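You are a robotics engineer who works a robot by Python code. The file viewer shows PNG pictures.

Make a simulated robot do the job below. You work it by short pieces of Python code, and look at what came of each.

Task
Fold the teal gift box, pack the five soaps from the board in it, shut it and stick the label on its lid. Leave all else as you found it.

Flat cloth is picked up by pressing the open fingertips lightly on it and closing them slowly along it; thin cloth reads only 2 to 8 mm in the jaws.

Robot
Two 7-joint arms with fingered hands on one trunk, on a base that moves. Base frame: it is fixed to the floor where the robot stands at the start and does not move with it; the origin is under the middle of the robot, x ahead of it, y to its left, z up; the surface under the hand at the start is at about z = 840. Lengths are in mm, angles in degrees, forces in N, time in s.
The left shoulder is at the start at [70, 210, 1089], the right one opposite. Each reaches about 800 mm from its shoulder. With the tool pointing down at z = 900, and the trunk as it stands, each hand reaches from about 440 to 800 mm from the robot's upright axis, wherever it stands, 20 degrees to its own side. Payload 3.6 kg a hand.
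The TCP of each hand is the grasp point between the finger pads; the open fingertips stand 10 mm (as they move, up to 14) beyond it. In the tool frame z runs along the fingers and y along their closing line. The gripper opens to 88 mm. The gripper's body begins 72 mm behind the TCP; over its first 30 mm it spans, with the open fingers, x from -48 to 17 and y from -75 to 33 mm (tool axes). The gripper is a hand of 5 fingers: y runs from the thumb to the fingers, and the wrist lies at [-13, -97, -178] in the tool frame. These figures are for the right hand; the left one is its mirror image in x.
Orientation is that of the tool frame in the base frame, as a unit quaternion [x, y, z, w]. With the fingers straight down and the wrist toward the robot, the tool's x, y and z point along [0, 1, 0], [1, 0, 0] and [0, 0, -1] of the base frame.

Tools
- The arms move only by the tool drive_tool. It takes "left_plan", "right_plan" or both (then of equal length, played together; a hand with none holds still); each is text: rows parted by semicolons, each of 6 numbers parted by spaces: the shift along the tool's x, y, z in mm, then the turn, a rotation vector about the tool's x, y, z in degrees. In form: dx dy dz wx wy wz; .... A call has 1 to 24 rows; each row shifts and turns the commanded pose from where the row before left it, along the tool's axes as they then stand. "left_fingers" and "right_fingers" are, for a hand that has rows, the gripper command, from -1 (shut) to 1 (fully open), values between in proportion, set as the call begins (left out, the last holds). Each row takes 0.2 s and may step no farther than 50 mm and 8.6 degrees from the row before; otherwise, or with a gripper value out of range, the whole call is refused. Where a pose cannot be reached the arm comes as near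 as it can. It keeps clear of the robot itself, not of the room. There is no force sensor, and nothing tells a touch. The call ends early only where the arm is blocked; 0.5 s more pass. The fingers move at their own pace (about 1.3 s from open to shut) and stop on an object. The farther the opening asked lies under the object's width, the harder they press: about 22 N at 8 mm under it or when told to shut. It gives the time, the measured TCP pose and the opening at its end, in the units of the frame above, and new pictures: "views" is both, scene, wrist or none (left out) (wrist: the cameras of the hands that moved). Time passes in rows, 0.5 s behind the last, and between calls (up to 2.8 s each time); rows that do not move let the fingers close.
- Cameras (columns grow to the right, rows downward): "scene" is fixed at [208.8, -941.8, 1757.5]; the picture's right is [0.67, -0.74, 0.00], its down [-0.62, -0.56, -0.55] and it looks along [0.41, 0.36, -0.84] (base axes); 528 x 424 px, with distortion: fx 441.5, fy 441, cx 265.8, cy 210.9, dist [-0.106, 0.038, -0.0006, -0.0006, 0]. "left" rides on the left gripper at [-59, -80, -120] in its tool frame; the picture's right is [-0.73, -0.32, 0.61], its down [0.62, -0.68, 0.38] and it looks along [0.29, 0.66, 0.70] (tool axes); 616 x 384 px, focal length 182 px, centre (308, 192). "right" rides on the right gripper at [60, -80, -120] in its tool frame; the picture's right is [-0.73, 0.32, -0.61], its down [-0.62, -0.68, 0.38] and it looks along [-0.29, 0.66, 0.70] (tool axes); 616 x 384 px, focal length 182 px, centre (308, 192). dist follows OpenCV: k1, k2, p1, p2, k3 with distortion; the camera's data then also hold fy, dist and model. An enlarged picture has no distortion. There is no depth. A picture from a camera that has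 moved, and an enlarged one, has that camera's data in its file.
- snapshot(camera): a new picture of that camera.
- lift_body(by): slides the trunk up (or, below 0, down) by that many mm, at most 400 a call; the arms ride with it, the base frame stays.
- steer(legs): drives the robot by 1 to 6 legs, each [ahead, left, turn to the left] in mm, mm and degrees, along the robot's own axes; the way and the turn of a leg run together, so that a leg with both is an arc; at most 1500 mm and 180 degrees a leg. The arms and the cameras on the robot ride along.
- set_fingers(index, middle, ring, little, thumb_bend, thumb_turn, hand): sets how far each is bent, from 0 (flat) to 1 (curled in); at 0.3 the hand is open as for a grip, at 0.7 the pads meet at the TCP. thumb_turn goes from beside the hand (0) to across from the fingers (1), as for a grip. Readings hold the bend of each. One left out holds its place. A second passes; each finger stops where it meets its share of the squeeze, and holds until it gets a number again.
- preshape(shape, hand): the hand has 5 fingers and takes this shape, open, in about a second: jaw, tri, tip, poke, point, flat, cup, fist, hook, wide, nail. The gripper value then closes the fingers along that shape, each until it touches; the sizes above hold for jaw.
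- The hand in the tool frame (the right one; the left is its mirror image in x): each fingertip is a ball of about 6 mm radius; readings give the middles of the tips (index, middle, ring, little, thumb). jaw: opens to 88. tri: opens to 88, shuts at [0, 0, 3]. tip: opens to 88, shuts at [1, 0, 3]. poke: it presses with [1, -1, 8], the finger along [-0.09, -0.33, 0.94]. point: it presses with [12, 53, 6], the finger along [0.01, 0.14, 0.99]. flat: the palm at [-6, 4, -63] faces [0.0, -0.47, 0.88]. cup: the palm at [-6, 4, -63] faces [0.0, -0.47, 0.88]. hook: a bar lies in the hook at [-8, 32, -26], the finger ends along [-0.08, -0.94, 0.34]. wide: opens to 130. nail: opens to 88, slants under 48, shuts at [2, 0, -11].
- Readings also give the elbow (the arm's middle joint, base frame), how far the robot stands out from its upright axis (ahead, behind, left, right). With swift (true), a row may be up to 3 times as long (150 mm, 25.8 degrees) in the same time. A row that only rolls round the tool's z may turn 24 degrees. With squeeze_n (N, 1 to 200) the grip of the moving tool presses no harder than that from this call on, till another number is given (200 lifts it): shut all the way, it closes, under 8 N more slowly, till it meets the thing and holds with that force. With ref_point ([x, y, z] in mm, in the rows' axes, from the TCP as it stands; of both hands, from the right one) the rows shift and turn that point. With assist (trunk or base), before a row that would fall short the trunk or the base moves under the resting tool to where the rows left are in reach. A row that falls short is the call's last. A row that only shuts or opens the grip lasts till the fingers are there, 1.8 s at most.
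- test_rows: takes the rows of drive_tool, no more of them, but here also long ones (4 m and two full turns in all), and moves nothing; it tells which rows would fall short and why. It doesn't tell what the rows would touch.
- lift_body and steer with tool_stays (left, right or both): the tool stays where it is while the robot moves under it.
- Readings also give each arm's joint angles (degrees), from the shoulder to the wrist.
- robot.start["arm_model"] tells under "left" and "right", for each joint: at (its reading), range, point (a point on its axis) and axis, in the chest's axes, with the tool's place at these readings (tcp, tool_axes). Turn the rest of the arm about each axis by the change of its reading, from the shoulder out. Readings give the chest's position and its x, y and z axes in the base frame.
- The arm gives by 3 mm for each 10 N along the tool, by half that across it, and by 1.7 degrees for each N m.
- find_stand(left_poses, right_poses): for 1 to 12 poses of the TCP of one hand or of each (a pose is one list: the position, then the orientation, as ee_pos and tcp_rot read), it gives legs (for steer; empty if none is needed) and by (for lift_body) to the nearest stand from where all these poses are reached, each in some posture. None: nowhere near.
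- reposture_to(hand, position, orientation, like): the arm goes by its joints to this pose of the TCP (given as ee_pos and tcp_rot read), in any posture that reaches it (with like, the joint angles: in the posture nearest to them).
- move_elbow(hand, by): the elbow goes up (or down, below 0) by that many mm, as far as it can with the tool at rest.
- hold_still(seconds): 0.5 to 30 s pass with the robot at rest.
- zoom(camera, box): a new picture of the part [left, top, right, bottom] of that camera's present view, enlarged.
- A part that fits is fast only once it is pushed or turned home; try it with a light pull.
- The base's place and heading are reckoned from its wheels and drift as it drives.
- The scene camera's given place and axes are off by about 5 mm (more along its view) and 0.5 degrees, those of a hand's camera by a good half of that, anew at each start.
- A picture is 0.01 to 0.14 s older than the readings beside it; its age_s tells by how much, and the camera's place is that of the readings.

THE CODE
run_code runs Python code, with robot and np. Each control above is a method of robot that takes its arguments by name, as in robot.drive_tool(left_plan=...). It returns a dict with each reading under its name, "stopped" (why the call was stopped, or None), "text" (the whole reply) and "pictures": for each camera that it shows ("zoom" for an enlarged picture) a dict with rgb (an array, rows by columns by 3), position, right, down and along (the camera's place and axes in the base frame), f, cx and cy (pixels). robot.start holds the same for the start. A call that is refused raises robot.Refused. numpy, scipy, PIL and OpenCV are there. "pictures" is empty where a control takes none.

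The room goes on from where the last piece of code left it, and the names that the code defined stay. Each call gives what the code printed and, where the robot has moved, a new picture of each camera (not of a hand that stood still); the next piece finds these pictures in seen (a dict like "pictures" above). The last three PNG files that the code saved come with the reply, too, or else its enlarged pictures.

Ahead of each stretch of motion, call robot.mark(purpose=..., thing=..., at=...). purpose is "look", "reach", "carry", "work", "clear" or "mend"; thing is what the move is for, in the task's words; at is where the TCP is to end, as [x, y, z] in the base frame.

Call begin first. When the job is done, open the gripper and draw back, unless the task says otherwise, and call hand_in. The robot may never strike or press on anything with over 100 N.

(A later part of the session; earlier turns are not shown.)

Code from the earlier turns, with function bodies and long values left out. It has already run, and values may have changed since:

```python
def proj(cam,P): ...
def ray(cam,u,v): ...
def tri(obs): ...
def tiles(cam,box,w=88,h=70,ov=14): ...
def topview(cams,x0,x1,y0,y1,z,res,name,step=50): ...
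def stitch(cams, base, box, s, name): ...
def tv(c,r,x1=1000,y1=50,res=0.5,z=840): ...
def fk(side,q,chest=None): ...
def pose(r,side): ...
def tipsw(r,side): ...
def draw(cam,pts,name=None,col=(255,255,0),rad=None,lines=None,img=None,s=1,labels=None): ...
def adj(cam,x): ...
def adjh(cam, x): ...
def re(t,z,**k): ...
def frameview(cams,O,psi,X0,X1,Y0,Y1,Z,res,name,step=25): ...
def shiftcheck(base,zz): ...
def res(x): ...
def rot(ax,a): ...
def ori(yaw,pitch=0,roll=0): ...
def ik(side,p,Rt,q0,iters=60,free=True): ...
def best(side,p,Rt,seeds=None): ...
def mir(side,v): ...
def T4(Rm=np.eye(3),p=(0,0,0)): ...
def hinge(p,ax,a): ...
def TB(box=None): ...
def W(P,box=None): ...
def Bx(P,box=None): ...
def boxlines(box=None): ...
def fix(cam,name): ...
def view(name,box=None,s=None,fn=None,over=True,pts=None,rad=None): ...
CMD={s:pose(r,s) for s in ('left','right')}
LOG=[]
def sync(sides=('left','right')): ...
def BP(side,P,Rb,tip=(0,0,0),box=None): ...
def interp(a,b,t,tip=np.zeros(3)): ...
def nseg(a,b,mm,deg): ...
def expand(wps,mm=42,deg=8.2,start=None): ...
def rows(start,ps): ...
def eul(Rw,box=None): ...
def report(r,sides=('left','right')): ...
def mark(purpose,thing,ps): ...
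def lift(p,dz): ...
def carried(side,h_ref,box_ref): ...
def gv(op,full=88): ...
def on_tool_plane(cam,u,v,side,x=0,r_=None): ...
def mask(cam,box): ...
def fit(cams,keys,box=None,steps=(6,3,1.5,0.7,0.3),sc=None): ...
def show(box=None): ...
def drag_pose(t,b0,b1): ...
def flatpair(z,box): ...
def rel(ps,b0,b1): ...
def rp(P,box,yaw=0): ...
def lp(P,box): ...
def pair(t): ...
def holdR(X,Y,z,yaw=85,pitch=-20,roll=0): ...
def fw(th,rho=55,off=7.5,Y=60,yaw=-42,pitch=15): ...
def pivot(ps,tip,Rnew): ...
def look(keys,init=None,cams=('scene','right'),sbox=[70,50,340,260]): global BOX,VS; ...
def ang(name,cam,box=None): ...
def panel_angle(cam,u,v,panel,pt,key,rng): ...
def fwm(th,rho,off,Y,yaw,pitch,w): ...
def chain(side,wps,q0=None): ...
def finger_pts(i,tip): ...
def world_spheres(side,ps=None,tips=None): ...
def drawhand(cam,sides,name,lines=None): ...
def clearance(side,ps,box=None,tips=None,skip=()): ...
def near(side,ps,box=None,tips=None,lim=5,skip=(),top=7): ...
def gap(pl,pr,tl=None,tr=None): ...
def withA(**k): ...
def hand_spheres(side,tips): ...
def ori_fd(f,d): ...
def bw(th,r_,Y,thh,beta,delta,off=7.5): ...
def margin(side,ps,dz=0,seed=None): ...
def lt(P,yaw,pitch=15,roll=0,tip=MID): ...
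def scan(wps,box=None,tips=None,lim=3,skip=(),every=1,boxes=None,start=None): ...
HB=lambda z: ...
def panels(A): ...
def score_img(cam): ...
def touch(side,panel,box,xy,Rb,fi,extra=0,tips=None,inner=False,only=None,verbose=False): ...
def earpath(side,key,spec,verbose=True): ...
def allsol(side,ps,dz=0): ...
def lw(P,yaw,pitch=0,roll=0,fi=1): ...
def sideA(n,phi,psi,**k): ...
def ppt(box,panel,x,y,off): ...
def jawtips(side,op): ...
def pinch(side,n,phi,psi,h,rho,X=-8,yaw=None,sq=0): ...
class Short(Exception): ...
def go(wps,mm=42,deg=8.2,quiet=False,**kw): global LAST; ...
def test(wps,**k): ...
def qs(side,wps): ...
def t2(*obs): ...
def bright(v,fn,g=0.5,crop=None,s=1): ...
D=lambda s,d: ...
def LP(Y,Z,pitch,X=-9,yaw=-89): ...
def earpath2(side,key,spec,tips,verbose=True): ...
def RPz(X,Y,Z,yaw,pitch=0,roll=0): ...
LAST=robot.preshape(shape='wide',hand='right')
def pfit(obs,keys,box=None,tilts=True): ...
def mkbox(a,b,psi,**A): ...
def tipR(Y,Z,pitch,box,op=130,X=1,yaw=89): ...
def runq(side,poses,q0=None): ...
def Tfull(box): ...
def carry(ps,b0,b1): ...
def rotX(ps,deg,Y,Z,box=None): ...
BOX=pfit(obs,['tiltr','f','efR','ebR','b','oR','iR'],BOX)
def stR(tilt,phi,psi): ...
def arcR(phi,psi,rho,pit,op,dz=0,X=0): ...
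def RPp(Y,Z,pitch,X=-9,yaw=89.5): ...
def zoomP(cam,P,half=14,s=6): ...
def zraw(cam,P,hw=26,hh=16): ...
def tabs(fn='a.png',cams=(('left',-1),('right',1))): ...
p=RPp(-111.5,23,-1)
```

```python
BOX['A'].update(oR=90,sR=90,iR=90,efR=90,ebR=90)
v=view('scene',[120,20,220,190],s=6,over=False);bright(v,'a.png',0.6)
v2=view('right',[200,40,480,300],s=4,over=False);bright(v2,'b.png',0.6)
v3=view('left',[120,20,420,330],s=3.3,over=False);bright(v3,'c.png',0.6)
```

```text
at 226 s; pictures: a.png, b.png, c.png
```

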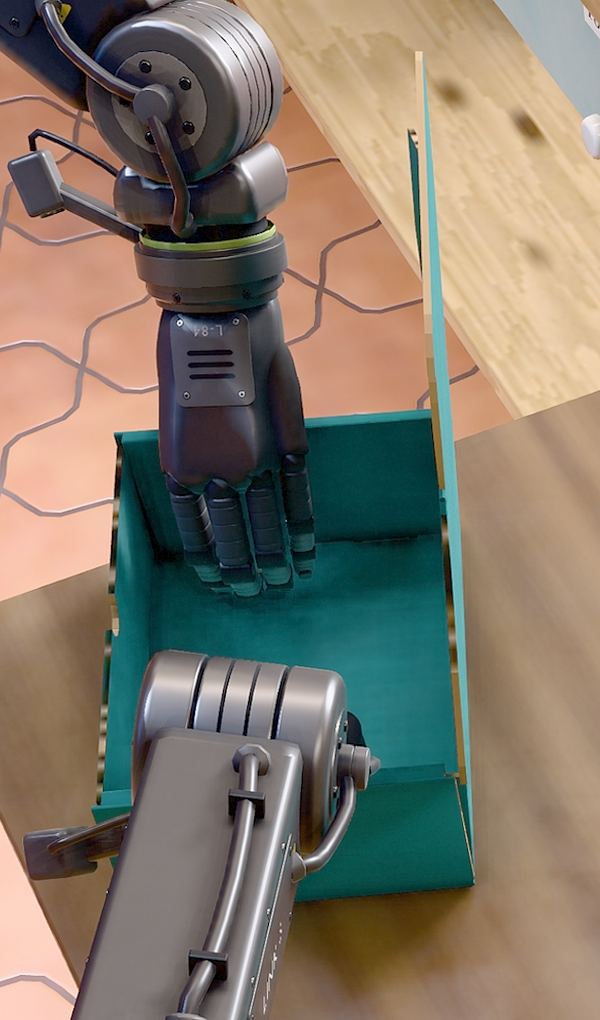

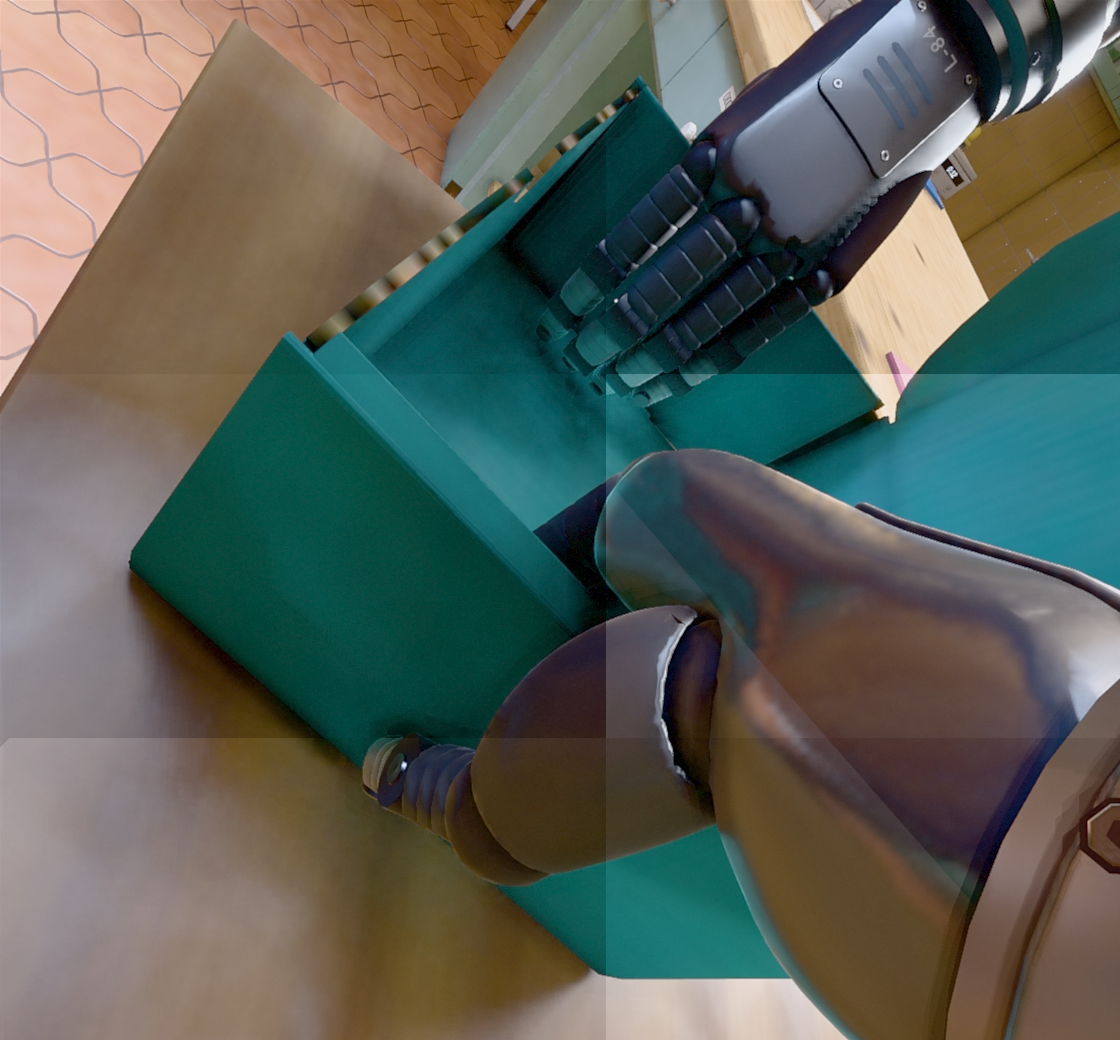

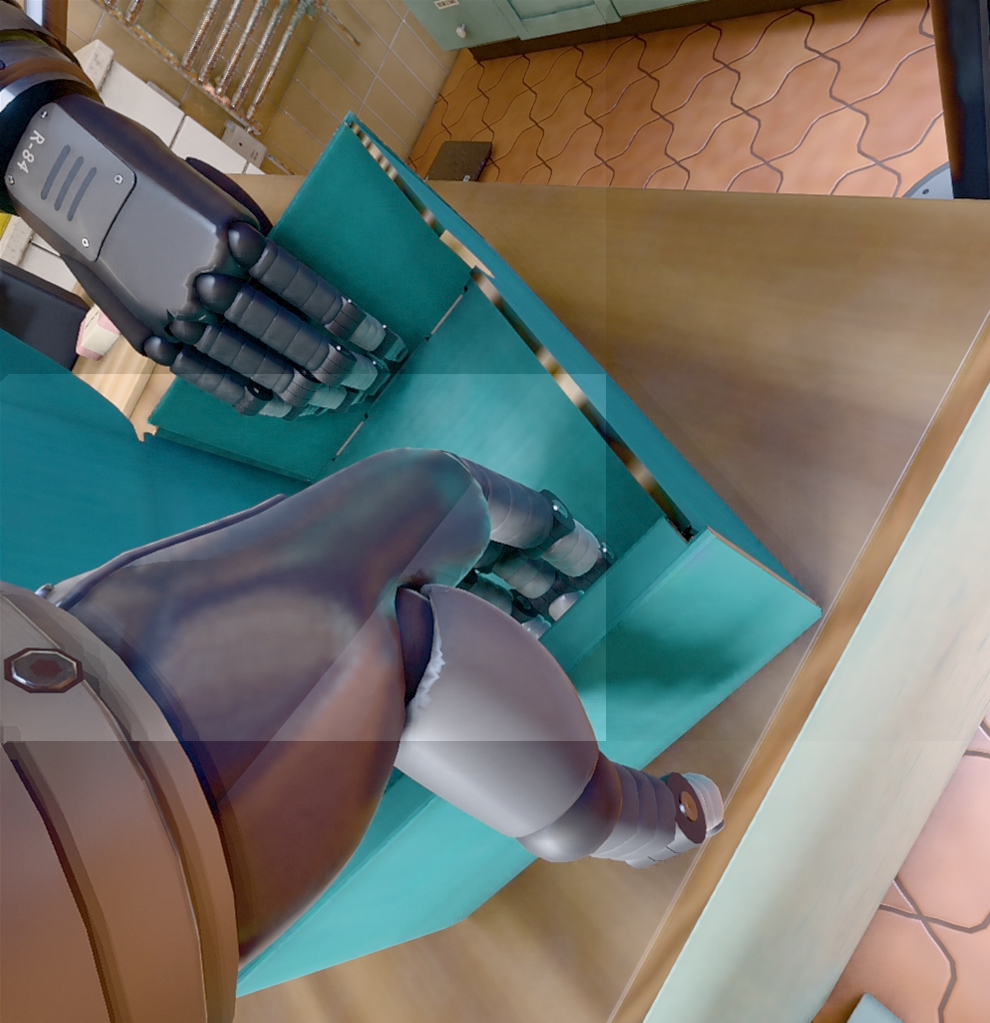

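```python
obs=[(v,114,433,'oL',-75,184,0),(v,92,808,'oR',-75,-184,0),(v,474,885,'base',75,-113,1.5),(v,457,778,'oR',75,-184,0),(v,418,52,'t',352,80,0),
     (v2,130,566,'base',-75,-113,1.5),(v2,288,332,'oR',-75,-184.5,0),(v2,640,77,'oL',-75,184,0),(v2,883,404,'oL',75,184,0),(v2,597,973,'base',75,-113,1.5),
     (v3,822,612,'base',-75,113,1.5),(v3,710,527,'oL',-75,184.5,0),(v3,466,918,'base',75,113,1.5),(v3,350,111,'oR',-75,-184,0)]
BOX=pfit(obs,['tiltl','t'],BOX);BOX['A']={k:round(float(x),1) for k,x in BOX['A'].items()};show()
report(LAST)
def onplaneX(c,u,v_,X):
    o=Bx(c['position']);d=TB()[:3,:3].T@np.ravel(ray(c,u,v_));return (o+d*(X-o[0])/d[0]).round(1)
print('R strip front edge',onplaneX(v2,313,352,-70.5),onplaneX(v2,341,333,-70.5),' L',onplaneX(v3,688,542,-70.5),onplaneX(v3,668,517,-70.5))
```

```text
res mm [0.4 2.2 1.5 3.  0.2 0.7 3.2 1.6 2.4 0.7 2.8 3.2 3.9 1.9]
a 145.4 b -132.6 rel.psi -21.3 {'f': 90.4, 'efL': 90.0, 'efR': 90.0, 'b': 85.9, 'lid': 0.0, 'wL': 9.4, 'wR': -1.6, 'ebL': 90.0, 'ebR': 90.0, 'oL': 90.0, 'sL': 90.0, 'iL': 90.0, 't': 0.1, 'tiltr': 0.0, 'tilt': 0.0, 'oR': 90.0, 'sR': 90.0, 'iR': 90.0, 'tiltl': -0.1}
left t 226.1 tcpB [-28.2 104.8  23.7] ypr [-94.5 -11.2   0.5] err [-1.2  1.9  2. ] 0.2deg open 49.3 
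  q [86.3, 31.4, -119.0, 83.3, -59.7, 50.4, 98.7] elbowB [-245.  266.  369.] bend [0.47, 0.48, 0.47, 0.48, 0.49, 1.0] 
  tips [[-5.3, 30.6, 3.1], [9.6, 31.6, 3.8], [22.7, 30.3, 0.2], [34.9, 33.6, -10.6], [-0.1, -32.8, 2.1]] 
  tipsB [[-35.7, 75.9, 14.7], [-20.9, 73.9, 13.9], [-7.8, 73.4, 17.8], [3.8, 67.1, 27.9], [-25.8, 137.3, 28.0]]
right t 226.1 tcpB [  -7.6 -113.4   19.5] ypr [94.7 -1.3 -0.1] err [ 0.9  1.  -3.5] 0.3deg open 10.1 
  q [51.6, 48.8, -80.3, 110.0, 68.8, -45.5, -15.9] elbowB [ -48. -485.  265.] bend [0.66, 0.66, 0.67, 0.69, 0.68, 1.0] 
  tips [[4.3, 11.7, 3.3], [-9.1, 9.9, 1.9], [-23.9, 11.0, 0.5], [-36.5, 9.3, -10.9], [1.1, -5.6, 1.0]] 
  tipsB [[-12.9, -102.2, 15.9], [0.6, -102.8, 17.4], [15.3, -100.5, 18.8], [28.0, -100.9, 30.2], [-8.3, -119.1, 18.6]]
R strip front edge [ -70.5 -128.9   86.6] [ -70.5 -120.7   84.9]  L [-70.5 116.4  77.6] [-70.5 110.3  77.3]
at 226 s; pictures: none, as the robot has not moved
```

```python
p=RPp(-113.5,9.5,3,X=-8.5,yaw=92)
mark('work','right inner wall of the teal gift box (press top down)',p)
r=go([dict(right=p,n=4)],right_fingers=-1,squeeze_n=8)
tabs('a.png',cams=(('left',-1),))
r=go([dict(right=p,n=3)],right_fingers=-1,squeeze_n=200)
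tabs('b.png',cams=(('left',-1),))
v2=view('right',[200,40,480,300],s=4,over=False);bright(v2,'c.png',0.6)
```

```text
right t 227.5 tcpB [  -6.4 -111.6   12.1] ypr [92.3  3.2  0. ] err [2.1 1.9 2.6] 0.4deg open 11.8 
  q [48.4, 50.1, -79.4, 109.5, 68.1, -39.1, -16.1] elbowB [ -58. -490.  258.] bend [0.67, 0.67, 0.66, 0.68, 0.66, 1.0] 
  tips [[5.1, 10.6, 2.1], [-9.1, 9.9, 1.9], [-23.9, 11.0, 0.5], [-36.4, 11.3, -11.1], [1.4, -7.3, 2.0]] 
  tipsB [[-11.9, -101.2, 10.6], [2.3, -101.3, 10.7], [17.0, -99.7, 12.2], [29.6, -99.5, 23.8], [-7.5, -118.9, 9.7]]
right t 228.2 tcpB [  -7.4 -112.6   11.8] ypr [92.3  3.2  0. ] err [1.1 0.9 2.3] 0.4deg open 11.6 
  q [48.3, 50.1, -79.5, 109.4, 68.2, -39.1, -16.1] elbowB [ -58. -490.  258.] bend [0.69, 0.68, 0.67, 0.68, 0.68, 1.0] 
  tips [[4.5, 9.8, 2.3], [-9.1, 10.5, 0.8], [-23.2, 9.3, 0.0], [-36.4, 11.3, -11.1], [0.7, -6.6, 0.7]] 
  tipsB [[-12.3, -102.9, 10.0], [1.2, -101.7, 11.6], [15.4, -102.4, 12.3], [28.5, -100.4, 23.5], [-7.9, -119.2, 10.7]]
at 228 s; pictures: scene, right, a.png, b.png, c.png
```

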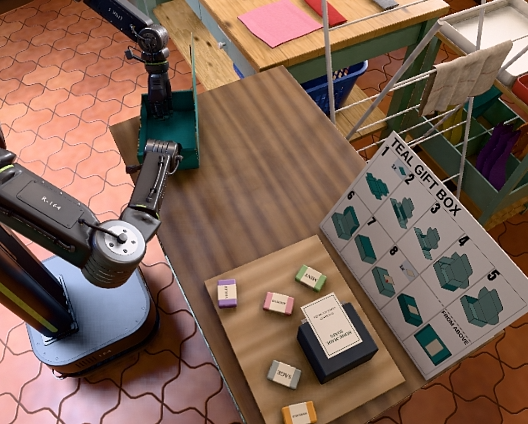

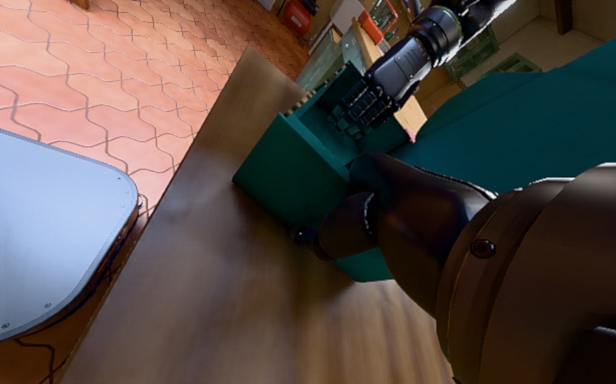

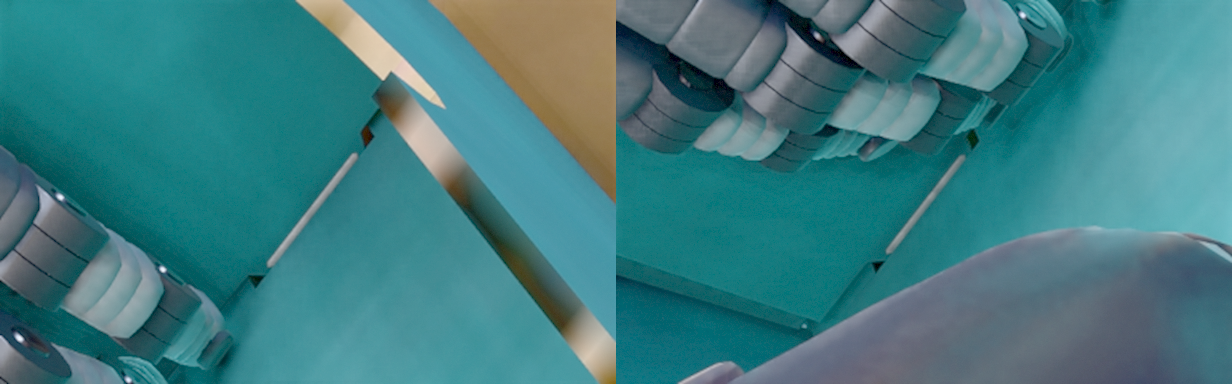

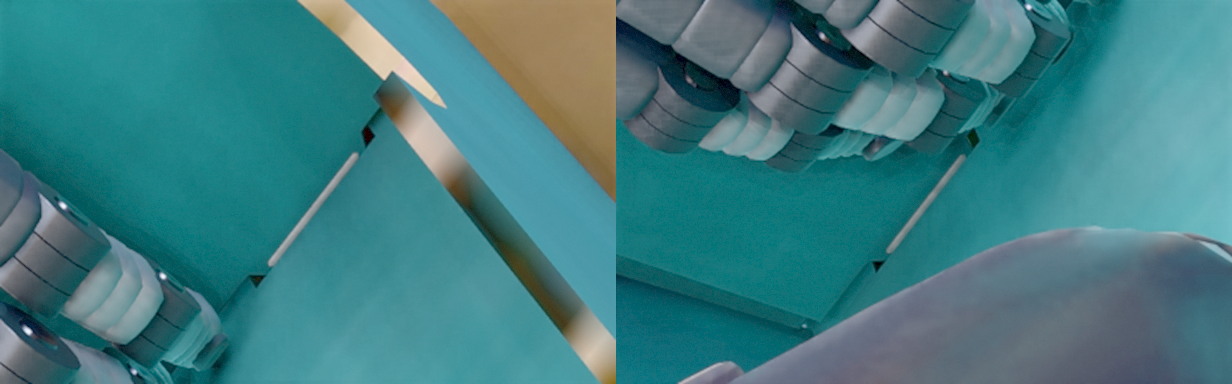

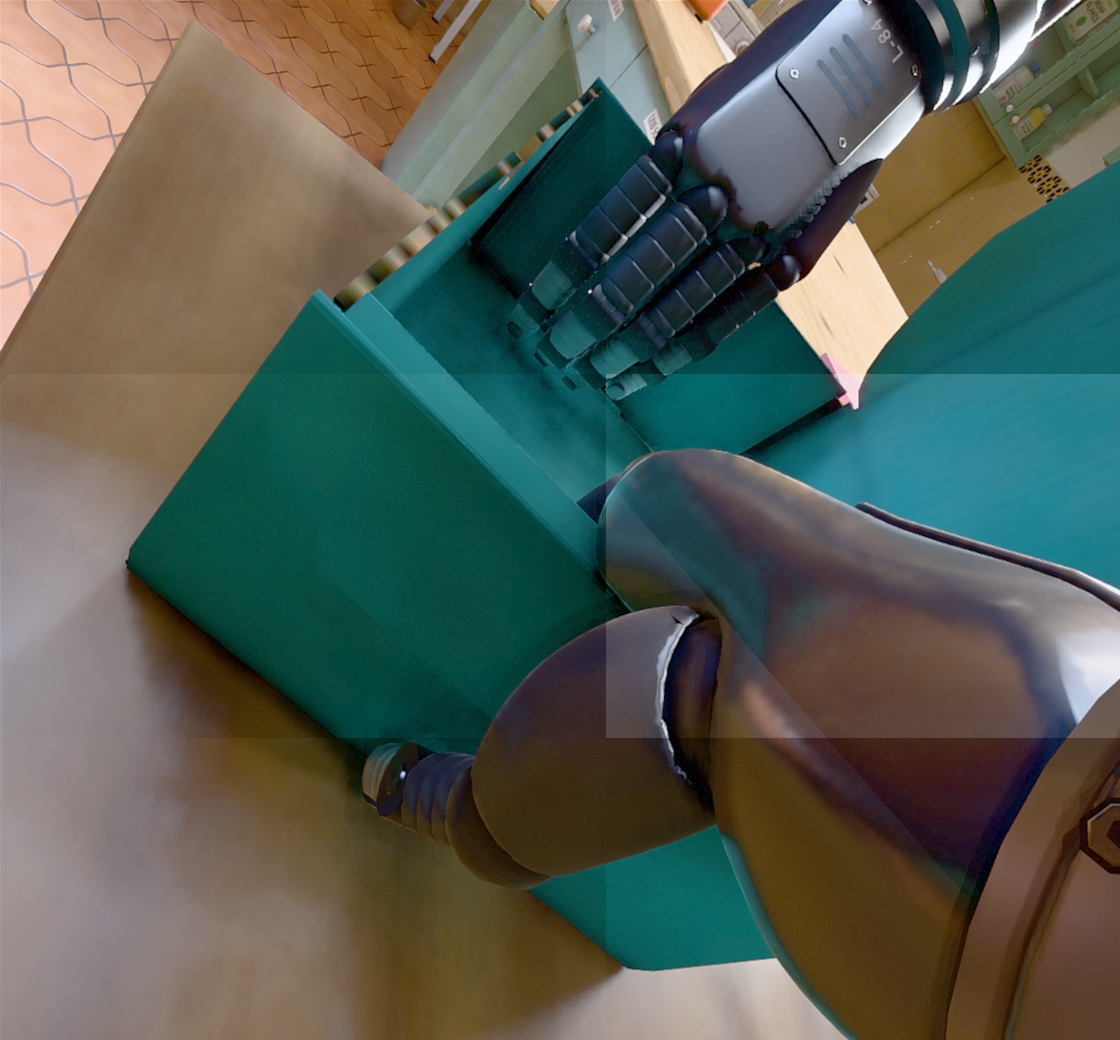

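```python
POKE=np.array([-1,-1,2.0])
TPK=[[-1,-1,2],[9,5,-25],[23,5,-27],[35,6,-33],[-3,-25,-20]]
for yaw,pit in ((-45,15),(-60,20),(-75,25),(-60,30)):
    p=BP('left',(-48,-106.5,84),ori(yaw,pit),tip=POKE)
    upL=D('left',(0,0,85))
    Q,e=runq('left',[upL,lift(p,25),p])
    print(yaw,pit,gap(p,CMD['right'],TPK,None),gap(lift(p,25),CMD['right'],TPK,None),near('left',p,None,TPK,lim=10),Q[-1],round(e,1))
```

```text
-45 15 (1, 'middle1', 'palm') (16, 'middle1', 'flange') indextip/sR 2, indextip/iR 4, indextip/oR 4, indextip/efR 10 [ 110.    4. -147.  119.  -25.  -33.  139.] 0.2
-60 20 (3, 'middle1', 'palm') (14, 'middle1', 'flange') indextip/sR 2, indextip/iR 4, indextip/oR 4, indextip/efR 10 [ 103.   14. -143.  113.  -61.  -20.  153.] 0.1
-75 25 (5, 'ring2', 'palm') (16, 'middle1', 'flange') indextip/sR 2, indextip/iR 4, indextip/oR 4, indextip/efR 10 [  74.   31. -106.  103.  -49.   20.  111.] 0.0
-60 30 (9, 'middle2', 'palm') (21, 'middle1', 'flange') indextip/sR 2, indextip/iR 4, indextip/oR 4, indextip/efR 10 [  78.   33. -117.  111.  -60.   -5.  128.] 0.1
at 228 s; pictures: none, as the robot has not moved
```

```python
for yaw,pit,rol in ((-60,35,0),(-60,35,15),(-70,35,15),(-75,35,20),(-55,40,10),(-80,30,25)):
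    p=BP('left',(-53,-106.5,84),ori(yaw,pit,rol),tip=POKE)
    Q,e=runq('left',[upL,lift(p,25),p])
    print(yaw,pit,rol,gap(p,CMD['right'],TPK,None),gap(lift(p,25),CMD['right'],TPK,None),near('left',p,None,TPK,lim=14),Q[-1],round(e,1))
```

```text
-60 35 0 (14, 'ring2', 'palm') (27, 'indextip', 'palm') indextip/sR 2, indextip/iR 4, indextip/oR 4, indextip/efR 9, thumbtip/f 10, thumb1/f 14 [  63.   38. -102.  111.  -55.    2.  113.] 0.1
-60 35 15 (18, 'indextip', 'palm') (27, 'indextip', 'palm') indextip/sR 2, indextip/iR 4, indextip/oR 4, thumbtip/f 9, indextip/efR 9, thumb1/f 12 [  83.   31. -128.  115.  -66.  -23.  122.] 0.1
-70 35 15 (18, 'indextip', 'palm') (27, 'indextip', 'palm') indextip/sR 2, indextip/iR 4, indextip/oR 4, thumb1/f 7, thumbtip/f 7, indextip/efR 9 [ 58.  38. -95. 110. -53.  11.  93.] 0.1
-75 35 20 (18, 'indextip', 'palm') (27, 'indextip', 'palm') indextip/sR 2, indextip/iR 4, thumb1/f 4, indextip/oR 4, thumbtip/f 5, indextip/efR 9 [ 57.  38. -92. 108. -50.  16.  82.] 0.1
-55 40 10 (18, 'indextip', 'palm') (27, 'indextip', 'palm') indextip/sR 2, indextip/iR 4, indextip/oR 4, thumbtip/f 7, indextip/efR 9, thumb1/f 13 [  67.   38. -111.  115.  -69.  -15.  118.] 0.1
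-80 30 25 (18, 'indextip', 'palm') (27, 'indextip', 'palm') indextip/sR 2, indextip/iR 4, indextip/oR 4, thumb1/f 8, thumbtip/f 8, indextip/efR 9, index2/sR 13 [ 63.  37. -98. 109. -56.  15.  86.] 0.1
at 228 s; pictures: none, as the robot has not moved
```

```python
Rk=ori(-62,33,10)
pk=BP('left',(-52,-106.5,84),Rk,tip=POKE)
w=[dict(left=BP('left',(-50,-60,125),Rk,tip=POKE)),dict(left=lift(pk,14),mm=25)]
if test([dict(left=upL)]+w):
    mark('reach','top of the right inner wall of the teal gift box',lift(pk,14))
    r=go([dict(left=upL)],quiet=True)
    LAST=robot.preshape(shape='poke',hand='left')
    r=go(w)
    print(gap(pose(r,'left'),pose(r,'right')),near('left',pk,lim=12))
    tp=np.vstack([tipsw(LAST,'left'),tipsw(LAST,'right')])
    v2=view('right',[220,40,400,220],s=5,over=False);bright(v2,'b.png',0.6)
    v3=view('left',[200,80,400,280],s=5,over=False);bright(v3,'c.png',0.6)
```

```text
left 13 rows: every row is in reach
left t 233.7 tcpB [ -52.4 -101.6  102.6] ypr [-62.   33.2   9.9] err [-0.8  4.4  2.2] 0.3deg open 0.2 
  q [75.6, 37.2, -113.6, 116.2, -52.0, -6.9, 107.5] elbowB [-274.  283.  324.] bend [0.71, 0.93, 0.95, 0.96, 1.0, 1.0] 
  tips [[-1.5, 1.0, 2.1], [7.8, -4.3, -40.7], [20.9, -6.3, -46.4], [30.9, -7.9, -51.0], [-5.4, -3.1, -33.4]] 
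  tipsB [[-52.6, -103.9, 101.2], [-62.6, -77.7, 135.2], [-54.0, -67.7, 141.0], [-47.6, -59.9, 145.7], [-70.9, -87.7, 127.5]]
(24, 'indextip', 'palm') indextip/sR 3, indextip/iR 5, indextip/oR 5, indextip/efR 10
at 234 s; pictures: scene, left, b.png, c.png
```

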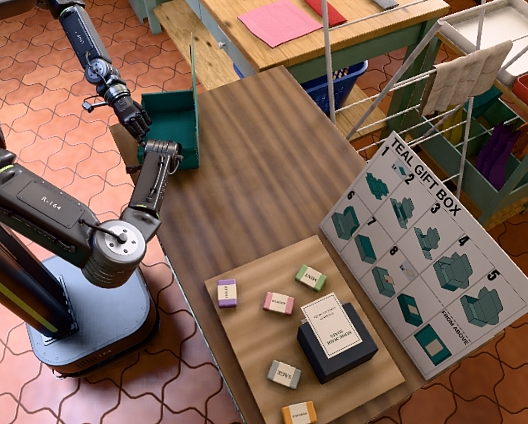

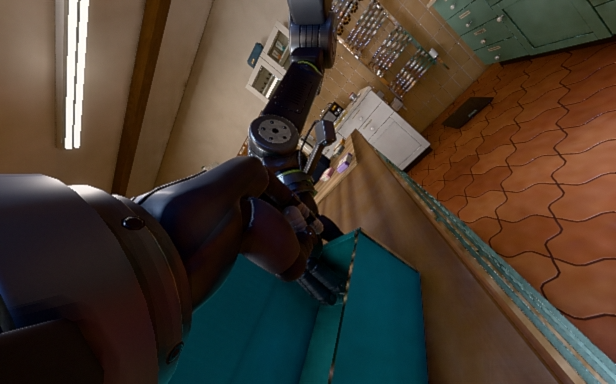

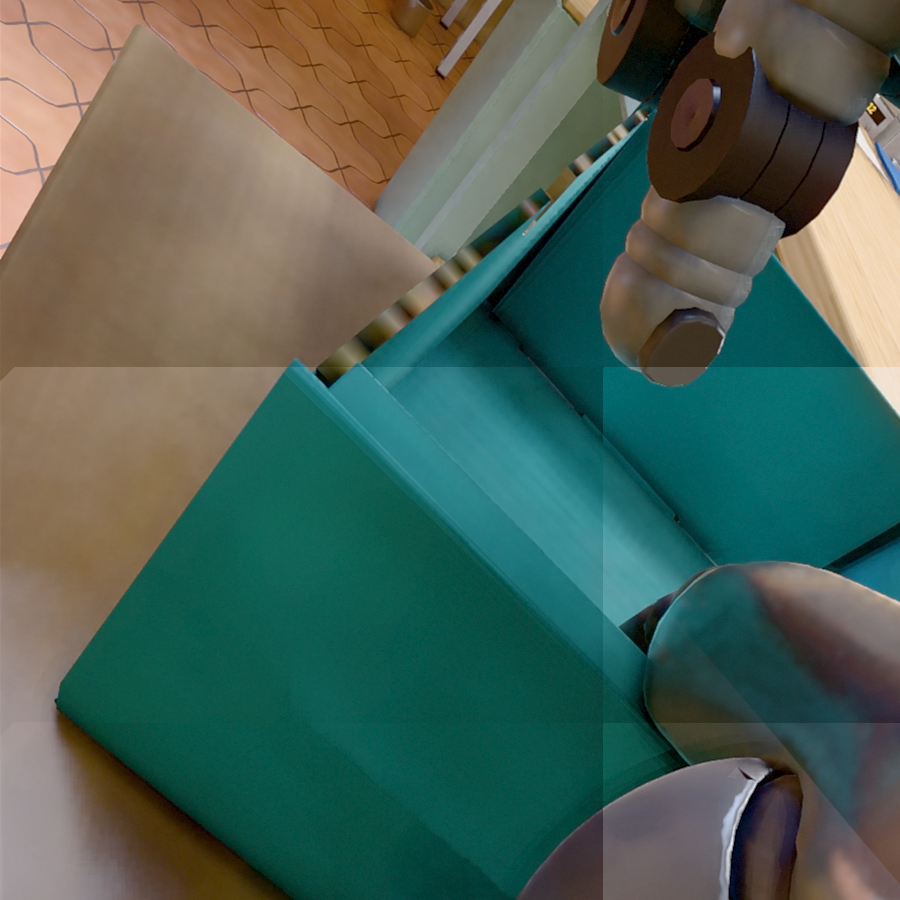

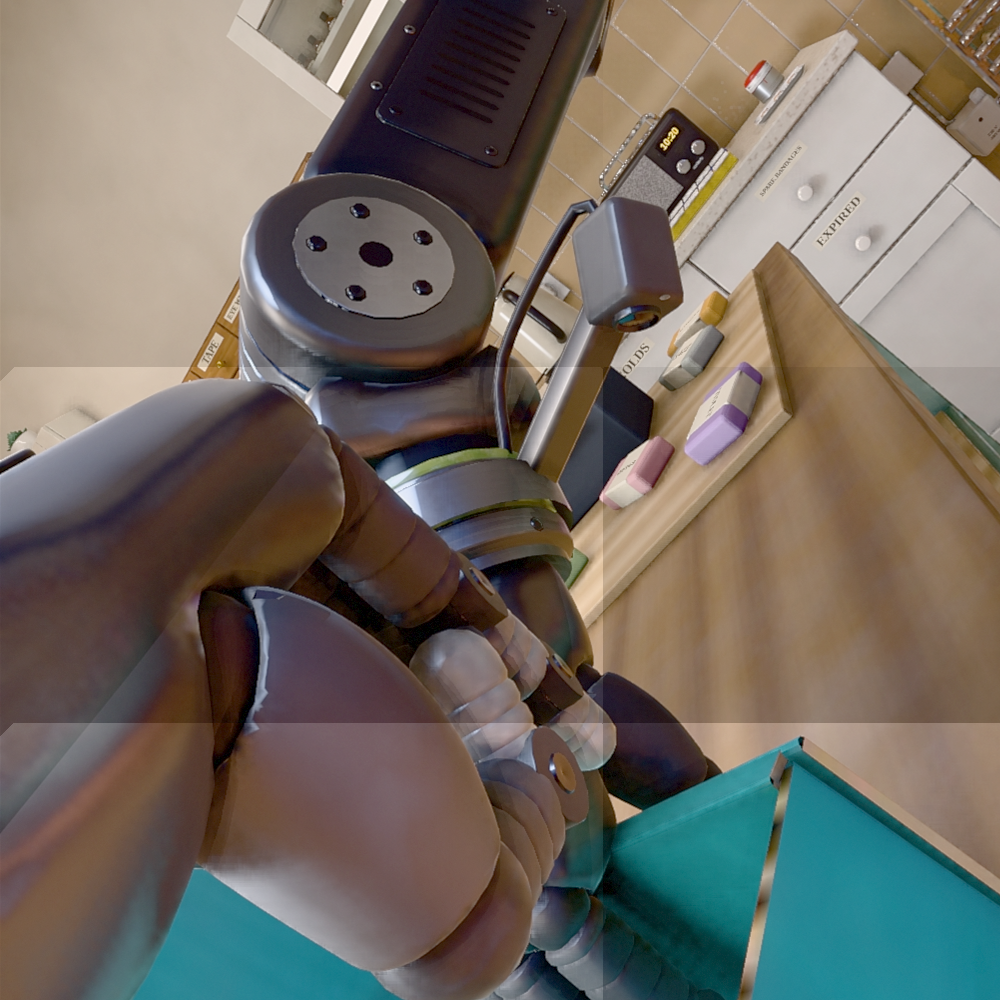

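```python
for nm,obs in dict(tip=[(v2,660,322),(v3,583,737)],stripIn=[(v2,362,364),(v3,783,752)],outer=[(v2,296,360),(v3,803,738)]).items():
    P,e=t2(*obs);print(nm,Bx(P).round(1),e)
print(proj(v2,tipsw(LAST,'left')[0]),proj(v3,tipsw(LAST,'left')[0]))
```

```text
tip [ -53.6 -103.5   99.4] [8.1, 4.3]
stripIn [ -72.9 -108.7   75.2] [9.1, 5.8]
outer [ -76.7 -111.9   73.1] [5.3, 3.3]
[[688.43 315.98]] [[577.04 732.11]]
at 234 s; pictures: none, as the robot has not moved
```

```python
p1=D('left',(0,-4.5,-14));p2=D('left',(0,-5,-27))
mark('work','top of the right inner wall of the teal gift box',p2)
r=go([dict(left=p1,n=2),dict(left=p2,n=3),dict(left=p2,n=1)])
report(r,['right'])
v2=view('right',[220,40,400,220],s=5,over=False);bright(v2,'b.png',0.6)
v3=view('left',[270,180,430,340],s=6,over=False);bright(v3,'c.png',0.55)
```

```text
left t 235.5 tcpB [ -54.9 -107.5   78.6] ypr [-62.   33.4  10.1] err [-3.3  3.5  5.2] 0.4deg open 0.2 
  q [69.1, 36.4, -110.5, 113.0, -54.7, -5.8, 105.6] elbowB [-283.  274.  298.] bend [0.69, 0.93, 0.95, 0.96, 1.0, 1.0] 
  tips [[-2.0, 2.6, 3.4], [7.8, -4.3, -40.7], [20.9, -6.3, -46.4], [30.9, -7.9, -51.0], [-5.4, -3.1, -33.4]] 
  tipsB [[-54.5, -111.9, 76.9], [-65.2, -83.6, 111.1], [-56.6, -73.6, 117.0], [-50.2, -65.8, 121.7], [-73.5, -93.7, 103.4]]
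right t 235.5 tcpB [  -7.2 -112.5   11.8] ypr [92.3  3.3 -0.1] err [1.3 1.  2.3] 0.5deg open 10.9 
  q [48.3, 50.0, -79.4, 109.1, 68.4, -38.9, -16.5] elbowB [ -58. -490.  258.] bend [0.69, 0.68, 0.67, 0.68, 0.67, 1.0] 
  tips [[5.2, 9.7, 1.7], [-9.1, 10.5, 0.8], [-23.2, 9.3, 0.0], [-36.4, 11.3, -11.1], [0.7, -6.6, 0.7]] 
  tipsB [[-12.8, -103.0, 10.7], [1.5, -101.6, 11.6], [15.6, -102.3, 12.4], [28.7, -100.4, 23.6], [-7.6, -119.1, 10.7]]
at 235 s; pictures: scene, left, b.png, c.png
```

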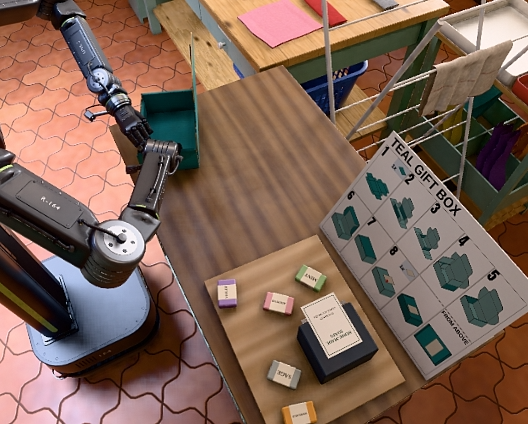

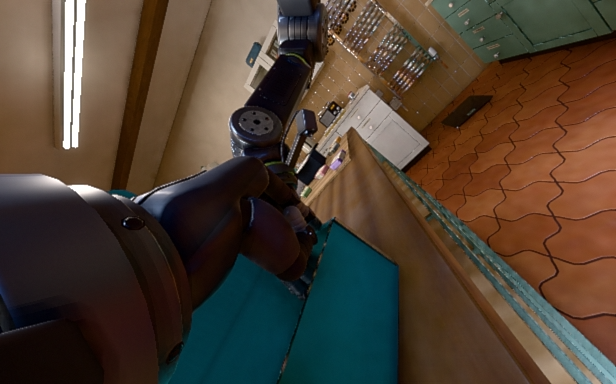

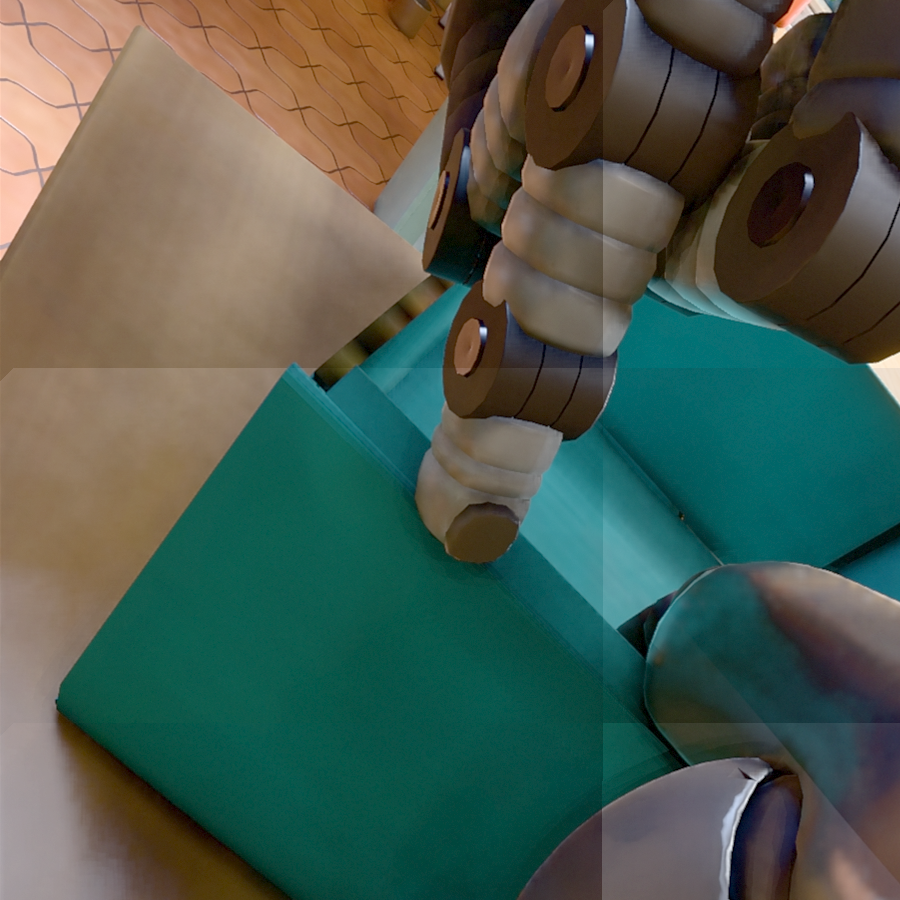

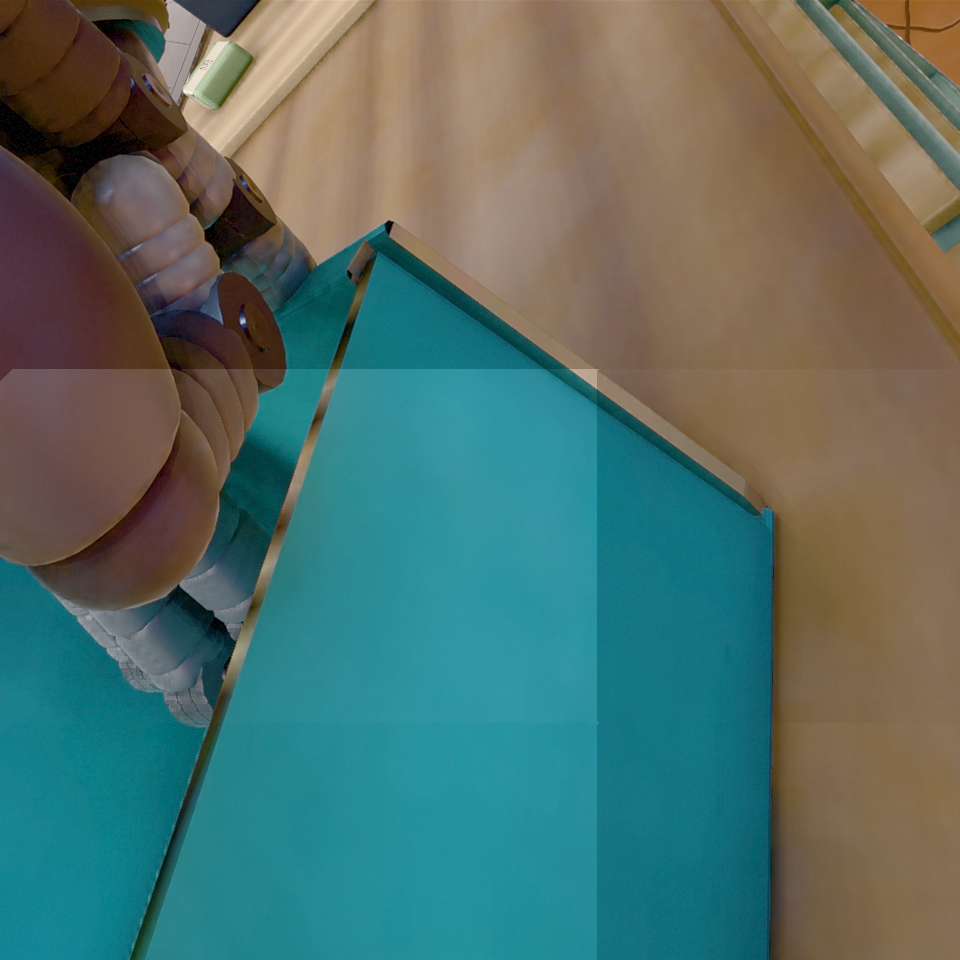

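```python
pa=D('left',(0,1,11));pb=D('left',(0,5,11));pc=D('left',(0,5.5,-2))
mark('work','top of the right inner wall of the teal gift box',pc)
r=go([dict(left=pa),dict(left=pb),dict(left=pc,n=4),dict(left=pc,n=1)])
report(r,['right'])
v2=view('right',[220,40,400,220],s=5,over=False);bright(v2,'b.png',0.6)
v3=view('left',[270,180,430,340],s=6,over=False);bright(v3,'c.png',0.55)
```

```text
left t 237.1 tcpB [ -55.5 -103.3   79.6] ypr [-62.   33.6  10. ] err [-3.9  2.2  8.2] 0.6deg open 0.2 
  q [67.6, 37.7, -108.4, 112.9, -54.9, -3.8, 104.9] elbowB [-287.  279.  294.] bend [0.7, 0.93, 0.95, 0.96, 1.0, 1.0] 
  tips [[-2.6, 0.7, 3.4], [7.8, -4.3, -40.7], [20.9, -6.3, -46.4], [30.9, -7.9, -51.0], [-5.4, -3.1, -33.4]] 
  tipsB [[-56.2, -106.4, 76.7], [-65.8, -79.2, 112.0], [-57.2, -69.2, 117.9], [-50.8, -61.3, 122.5], [-74.1, -89.3, 104.4]]
right t 237.1 tcpB [  -7.3 -112.4   11.9] ypr [92.1  3.3 -0.1] err [1.2 1.1 2.4] 0.4deg open 10.7 
  q [48.3, 50.0, -79.4, 109.0, 68.5, -38.8, -16.6] elbowB [ -58. -490.  258.] bend [0.69, 0.69, 0.67, 0.68, 0.68, 1.0] 
  tips [[5.2, 9.7, 1.7], [-9.1, 10.5, 0.8], [-23.2, 9.3, 0.0], [-36.4, 11.3, -11.1], [0.7, -6.6, 0.7]] 
  tipsB [[-12.8, -102.9, 10.8], [1.4, -101.6, 11.7], [15.6, -102.3, 12.5], [28.7, -100.5, 23.7], [-7.7, -119.0, 10.8]]
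at 237 s; pictures: scene, left, b.png, c.png
```

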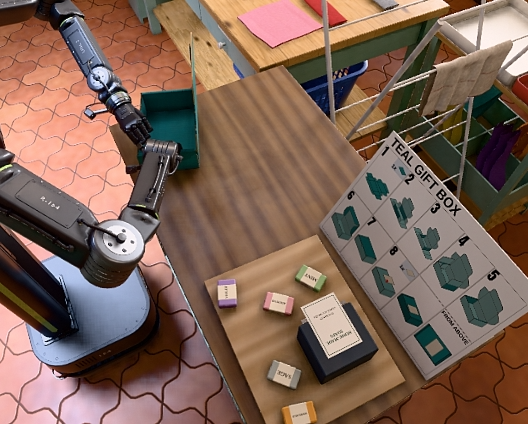

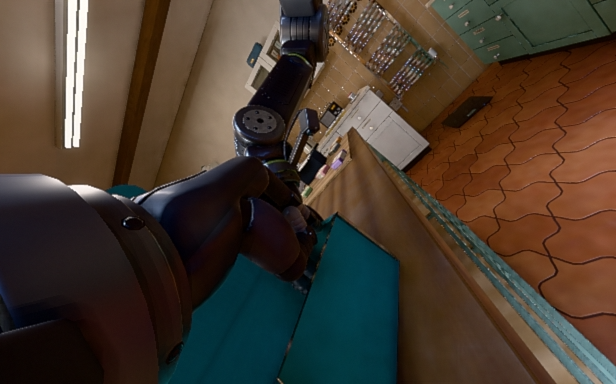

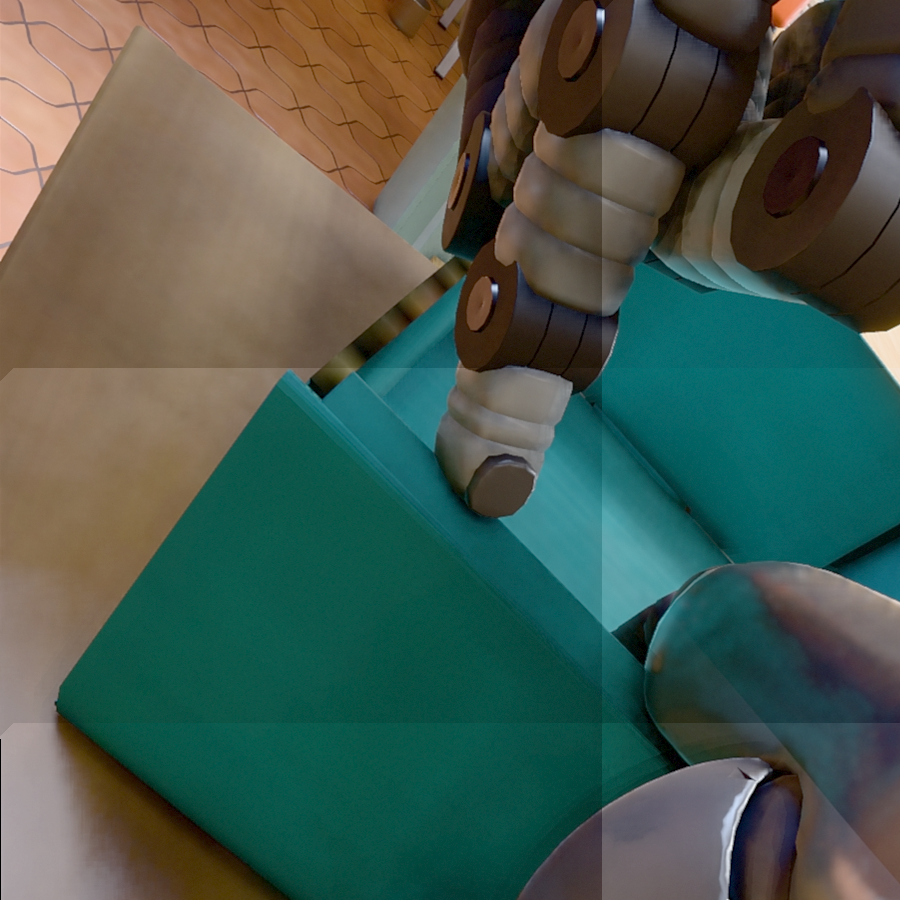

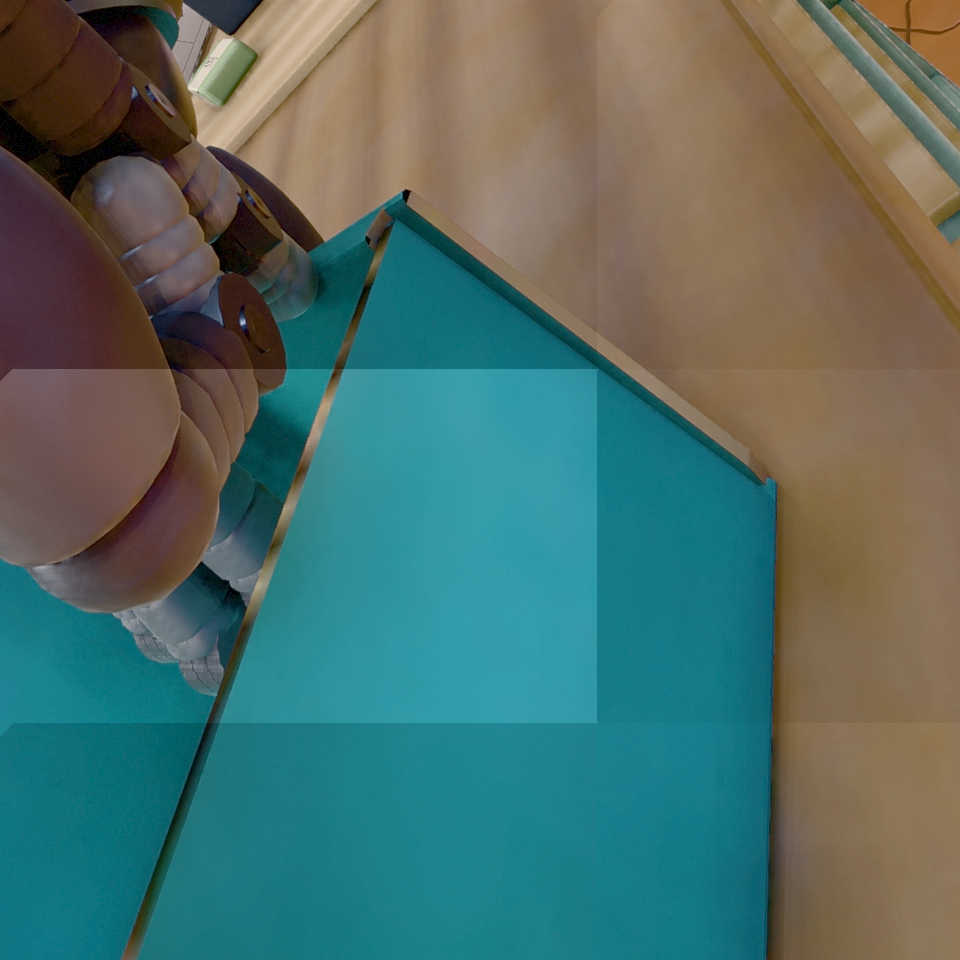

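```python
z=view('left',[322,204,352,228],s=6,over=False);bright(z,'a.png',0.55,None,5)
print(Bx(z['position']))
print(onplaneX(v3,407,192,-75),onplaneX(v3,765,480,-75))
```

```text
[-178.75  -17.14  126.61]
[ -75.  -114.9   72.2] [ -75.  -110.5    3.3]
at 237 s; pictures: a.png
```

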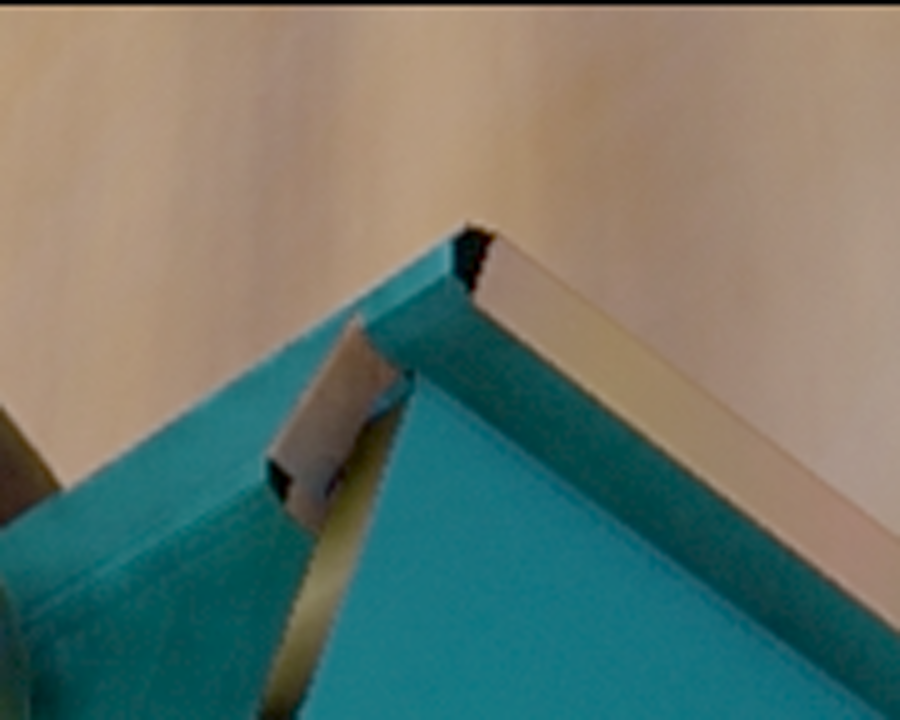

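```python
for nm,u,w_,X in (('strip outer top',357,318,-70.5),('strip inner top',268,458,-70.5),('front wall top a',415,375,-75),('front wall top b',300,715,-75),('outer top',497,232,-75),('outer inner top',472,300,-75)):
    print(nm,onplaneX(z,u/5,w_/5,X))
```

```text
strip outer top [ -70.5 -114.1   72.6]
strip inner top [ -70.5 -108.    73.9]
front wall top a [ -75.  -109.6   72.7]
front wall top b [-75.  -97.9  73. ]
outer top [ -75.  -115.6   71.6]
outer inner top [ -75.  -113.    71.8]
at 237 s; pictures: none, as the robot has not moved
```

```python
pd=D('left',(0,0,-5))
mark('work','top of the right inner wall of the teal gift box',pd)
r=go([dict(left=pd,n=2),dict(left=pd,n=1)])
report(r,['right'])
z=view('left',[322,200,356,228],s=6,over=False);bright(z,'a.png',0.55,None,5)
v2=view('right',[220,40,400,220],s=5,over=False);bright(v2,'b.png',0.6)
```

```text
left t 238.4 tcpB [ -58.2 -104.2   77.5] ypr [-62.4  34.    9.9] err [-6.7  1.3 11.1] 1.1deg open 0.2 
  q [64.9, 38.0, -106.1, 112.4, -56.0, -2.4, 104.3] elbowB [-295.  278.  284.] bend [0.62, 0.93, 0.95, 0.96, 1.0, 1.0] 
  tips [[-0.8, 8.8, 5.2], [7.8, -4.3, -40.7], [20.9, -6.3, -46.4], [30.9, -7.9, -51.0], [-5.4, -3.1, -33.4]] 
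  tipsB [[-54.3, -113.7, 78.0], [-68.4, -79.9, 109.7], [-59.8, -69.9, 115.5], [-53.3, -62.1, 120.1], [-76.8, -90.0, 102.1]]
right t 238.4 tcpB [  -7.3 -112.4   12.1] ypr [92.2  3.4 -0.2] err [1.2 1.1 2.6] 0.5deg open 10.1 
  q [48.3, 50.0, -79.4, 108.8, 68.8, -38.7, -16.8] elbowB [ -58. -490.  258.] bend [0.7, 0.7, 0.68, 0.68, 0.68, 1.0] 
  tips [[5.8, 8.7, 1.1], [-8.6, 9.1, 1.1], [-23.4, 9.2, -0.2], [-36.4, 11.3, -11.1], [0.5, -7.1, 1.8]] 
  tipsB [[-13.5, -103.8, 11.5], [0.9, -102.9, 11.6], [15.7, -102.3, 12.9], [28.6, -100.4, 24.0], [-7.6, -119.4, 9.9]]
at 238 s; pictures: scene, left, a.png, b.png
```

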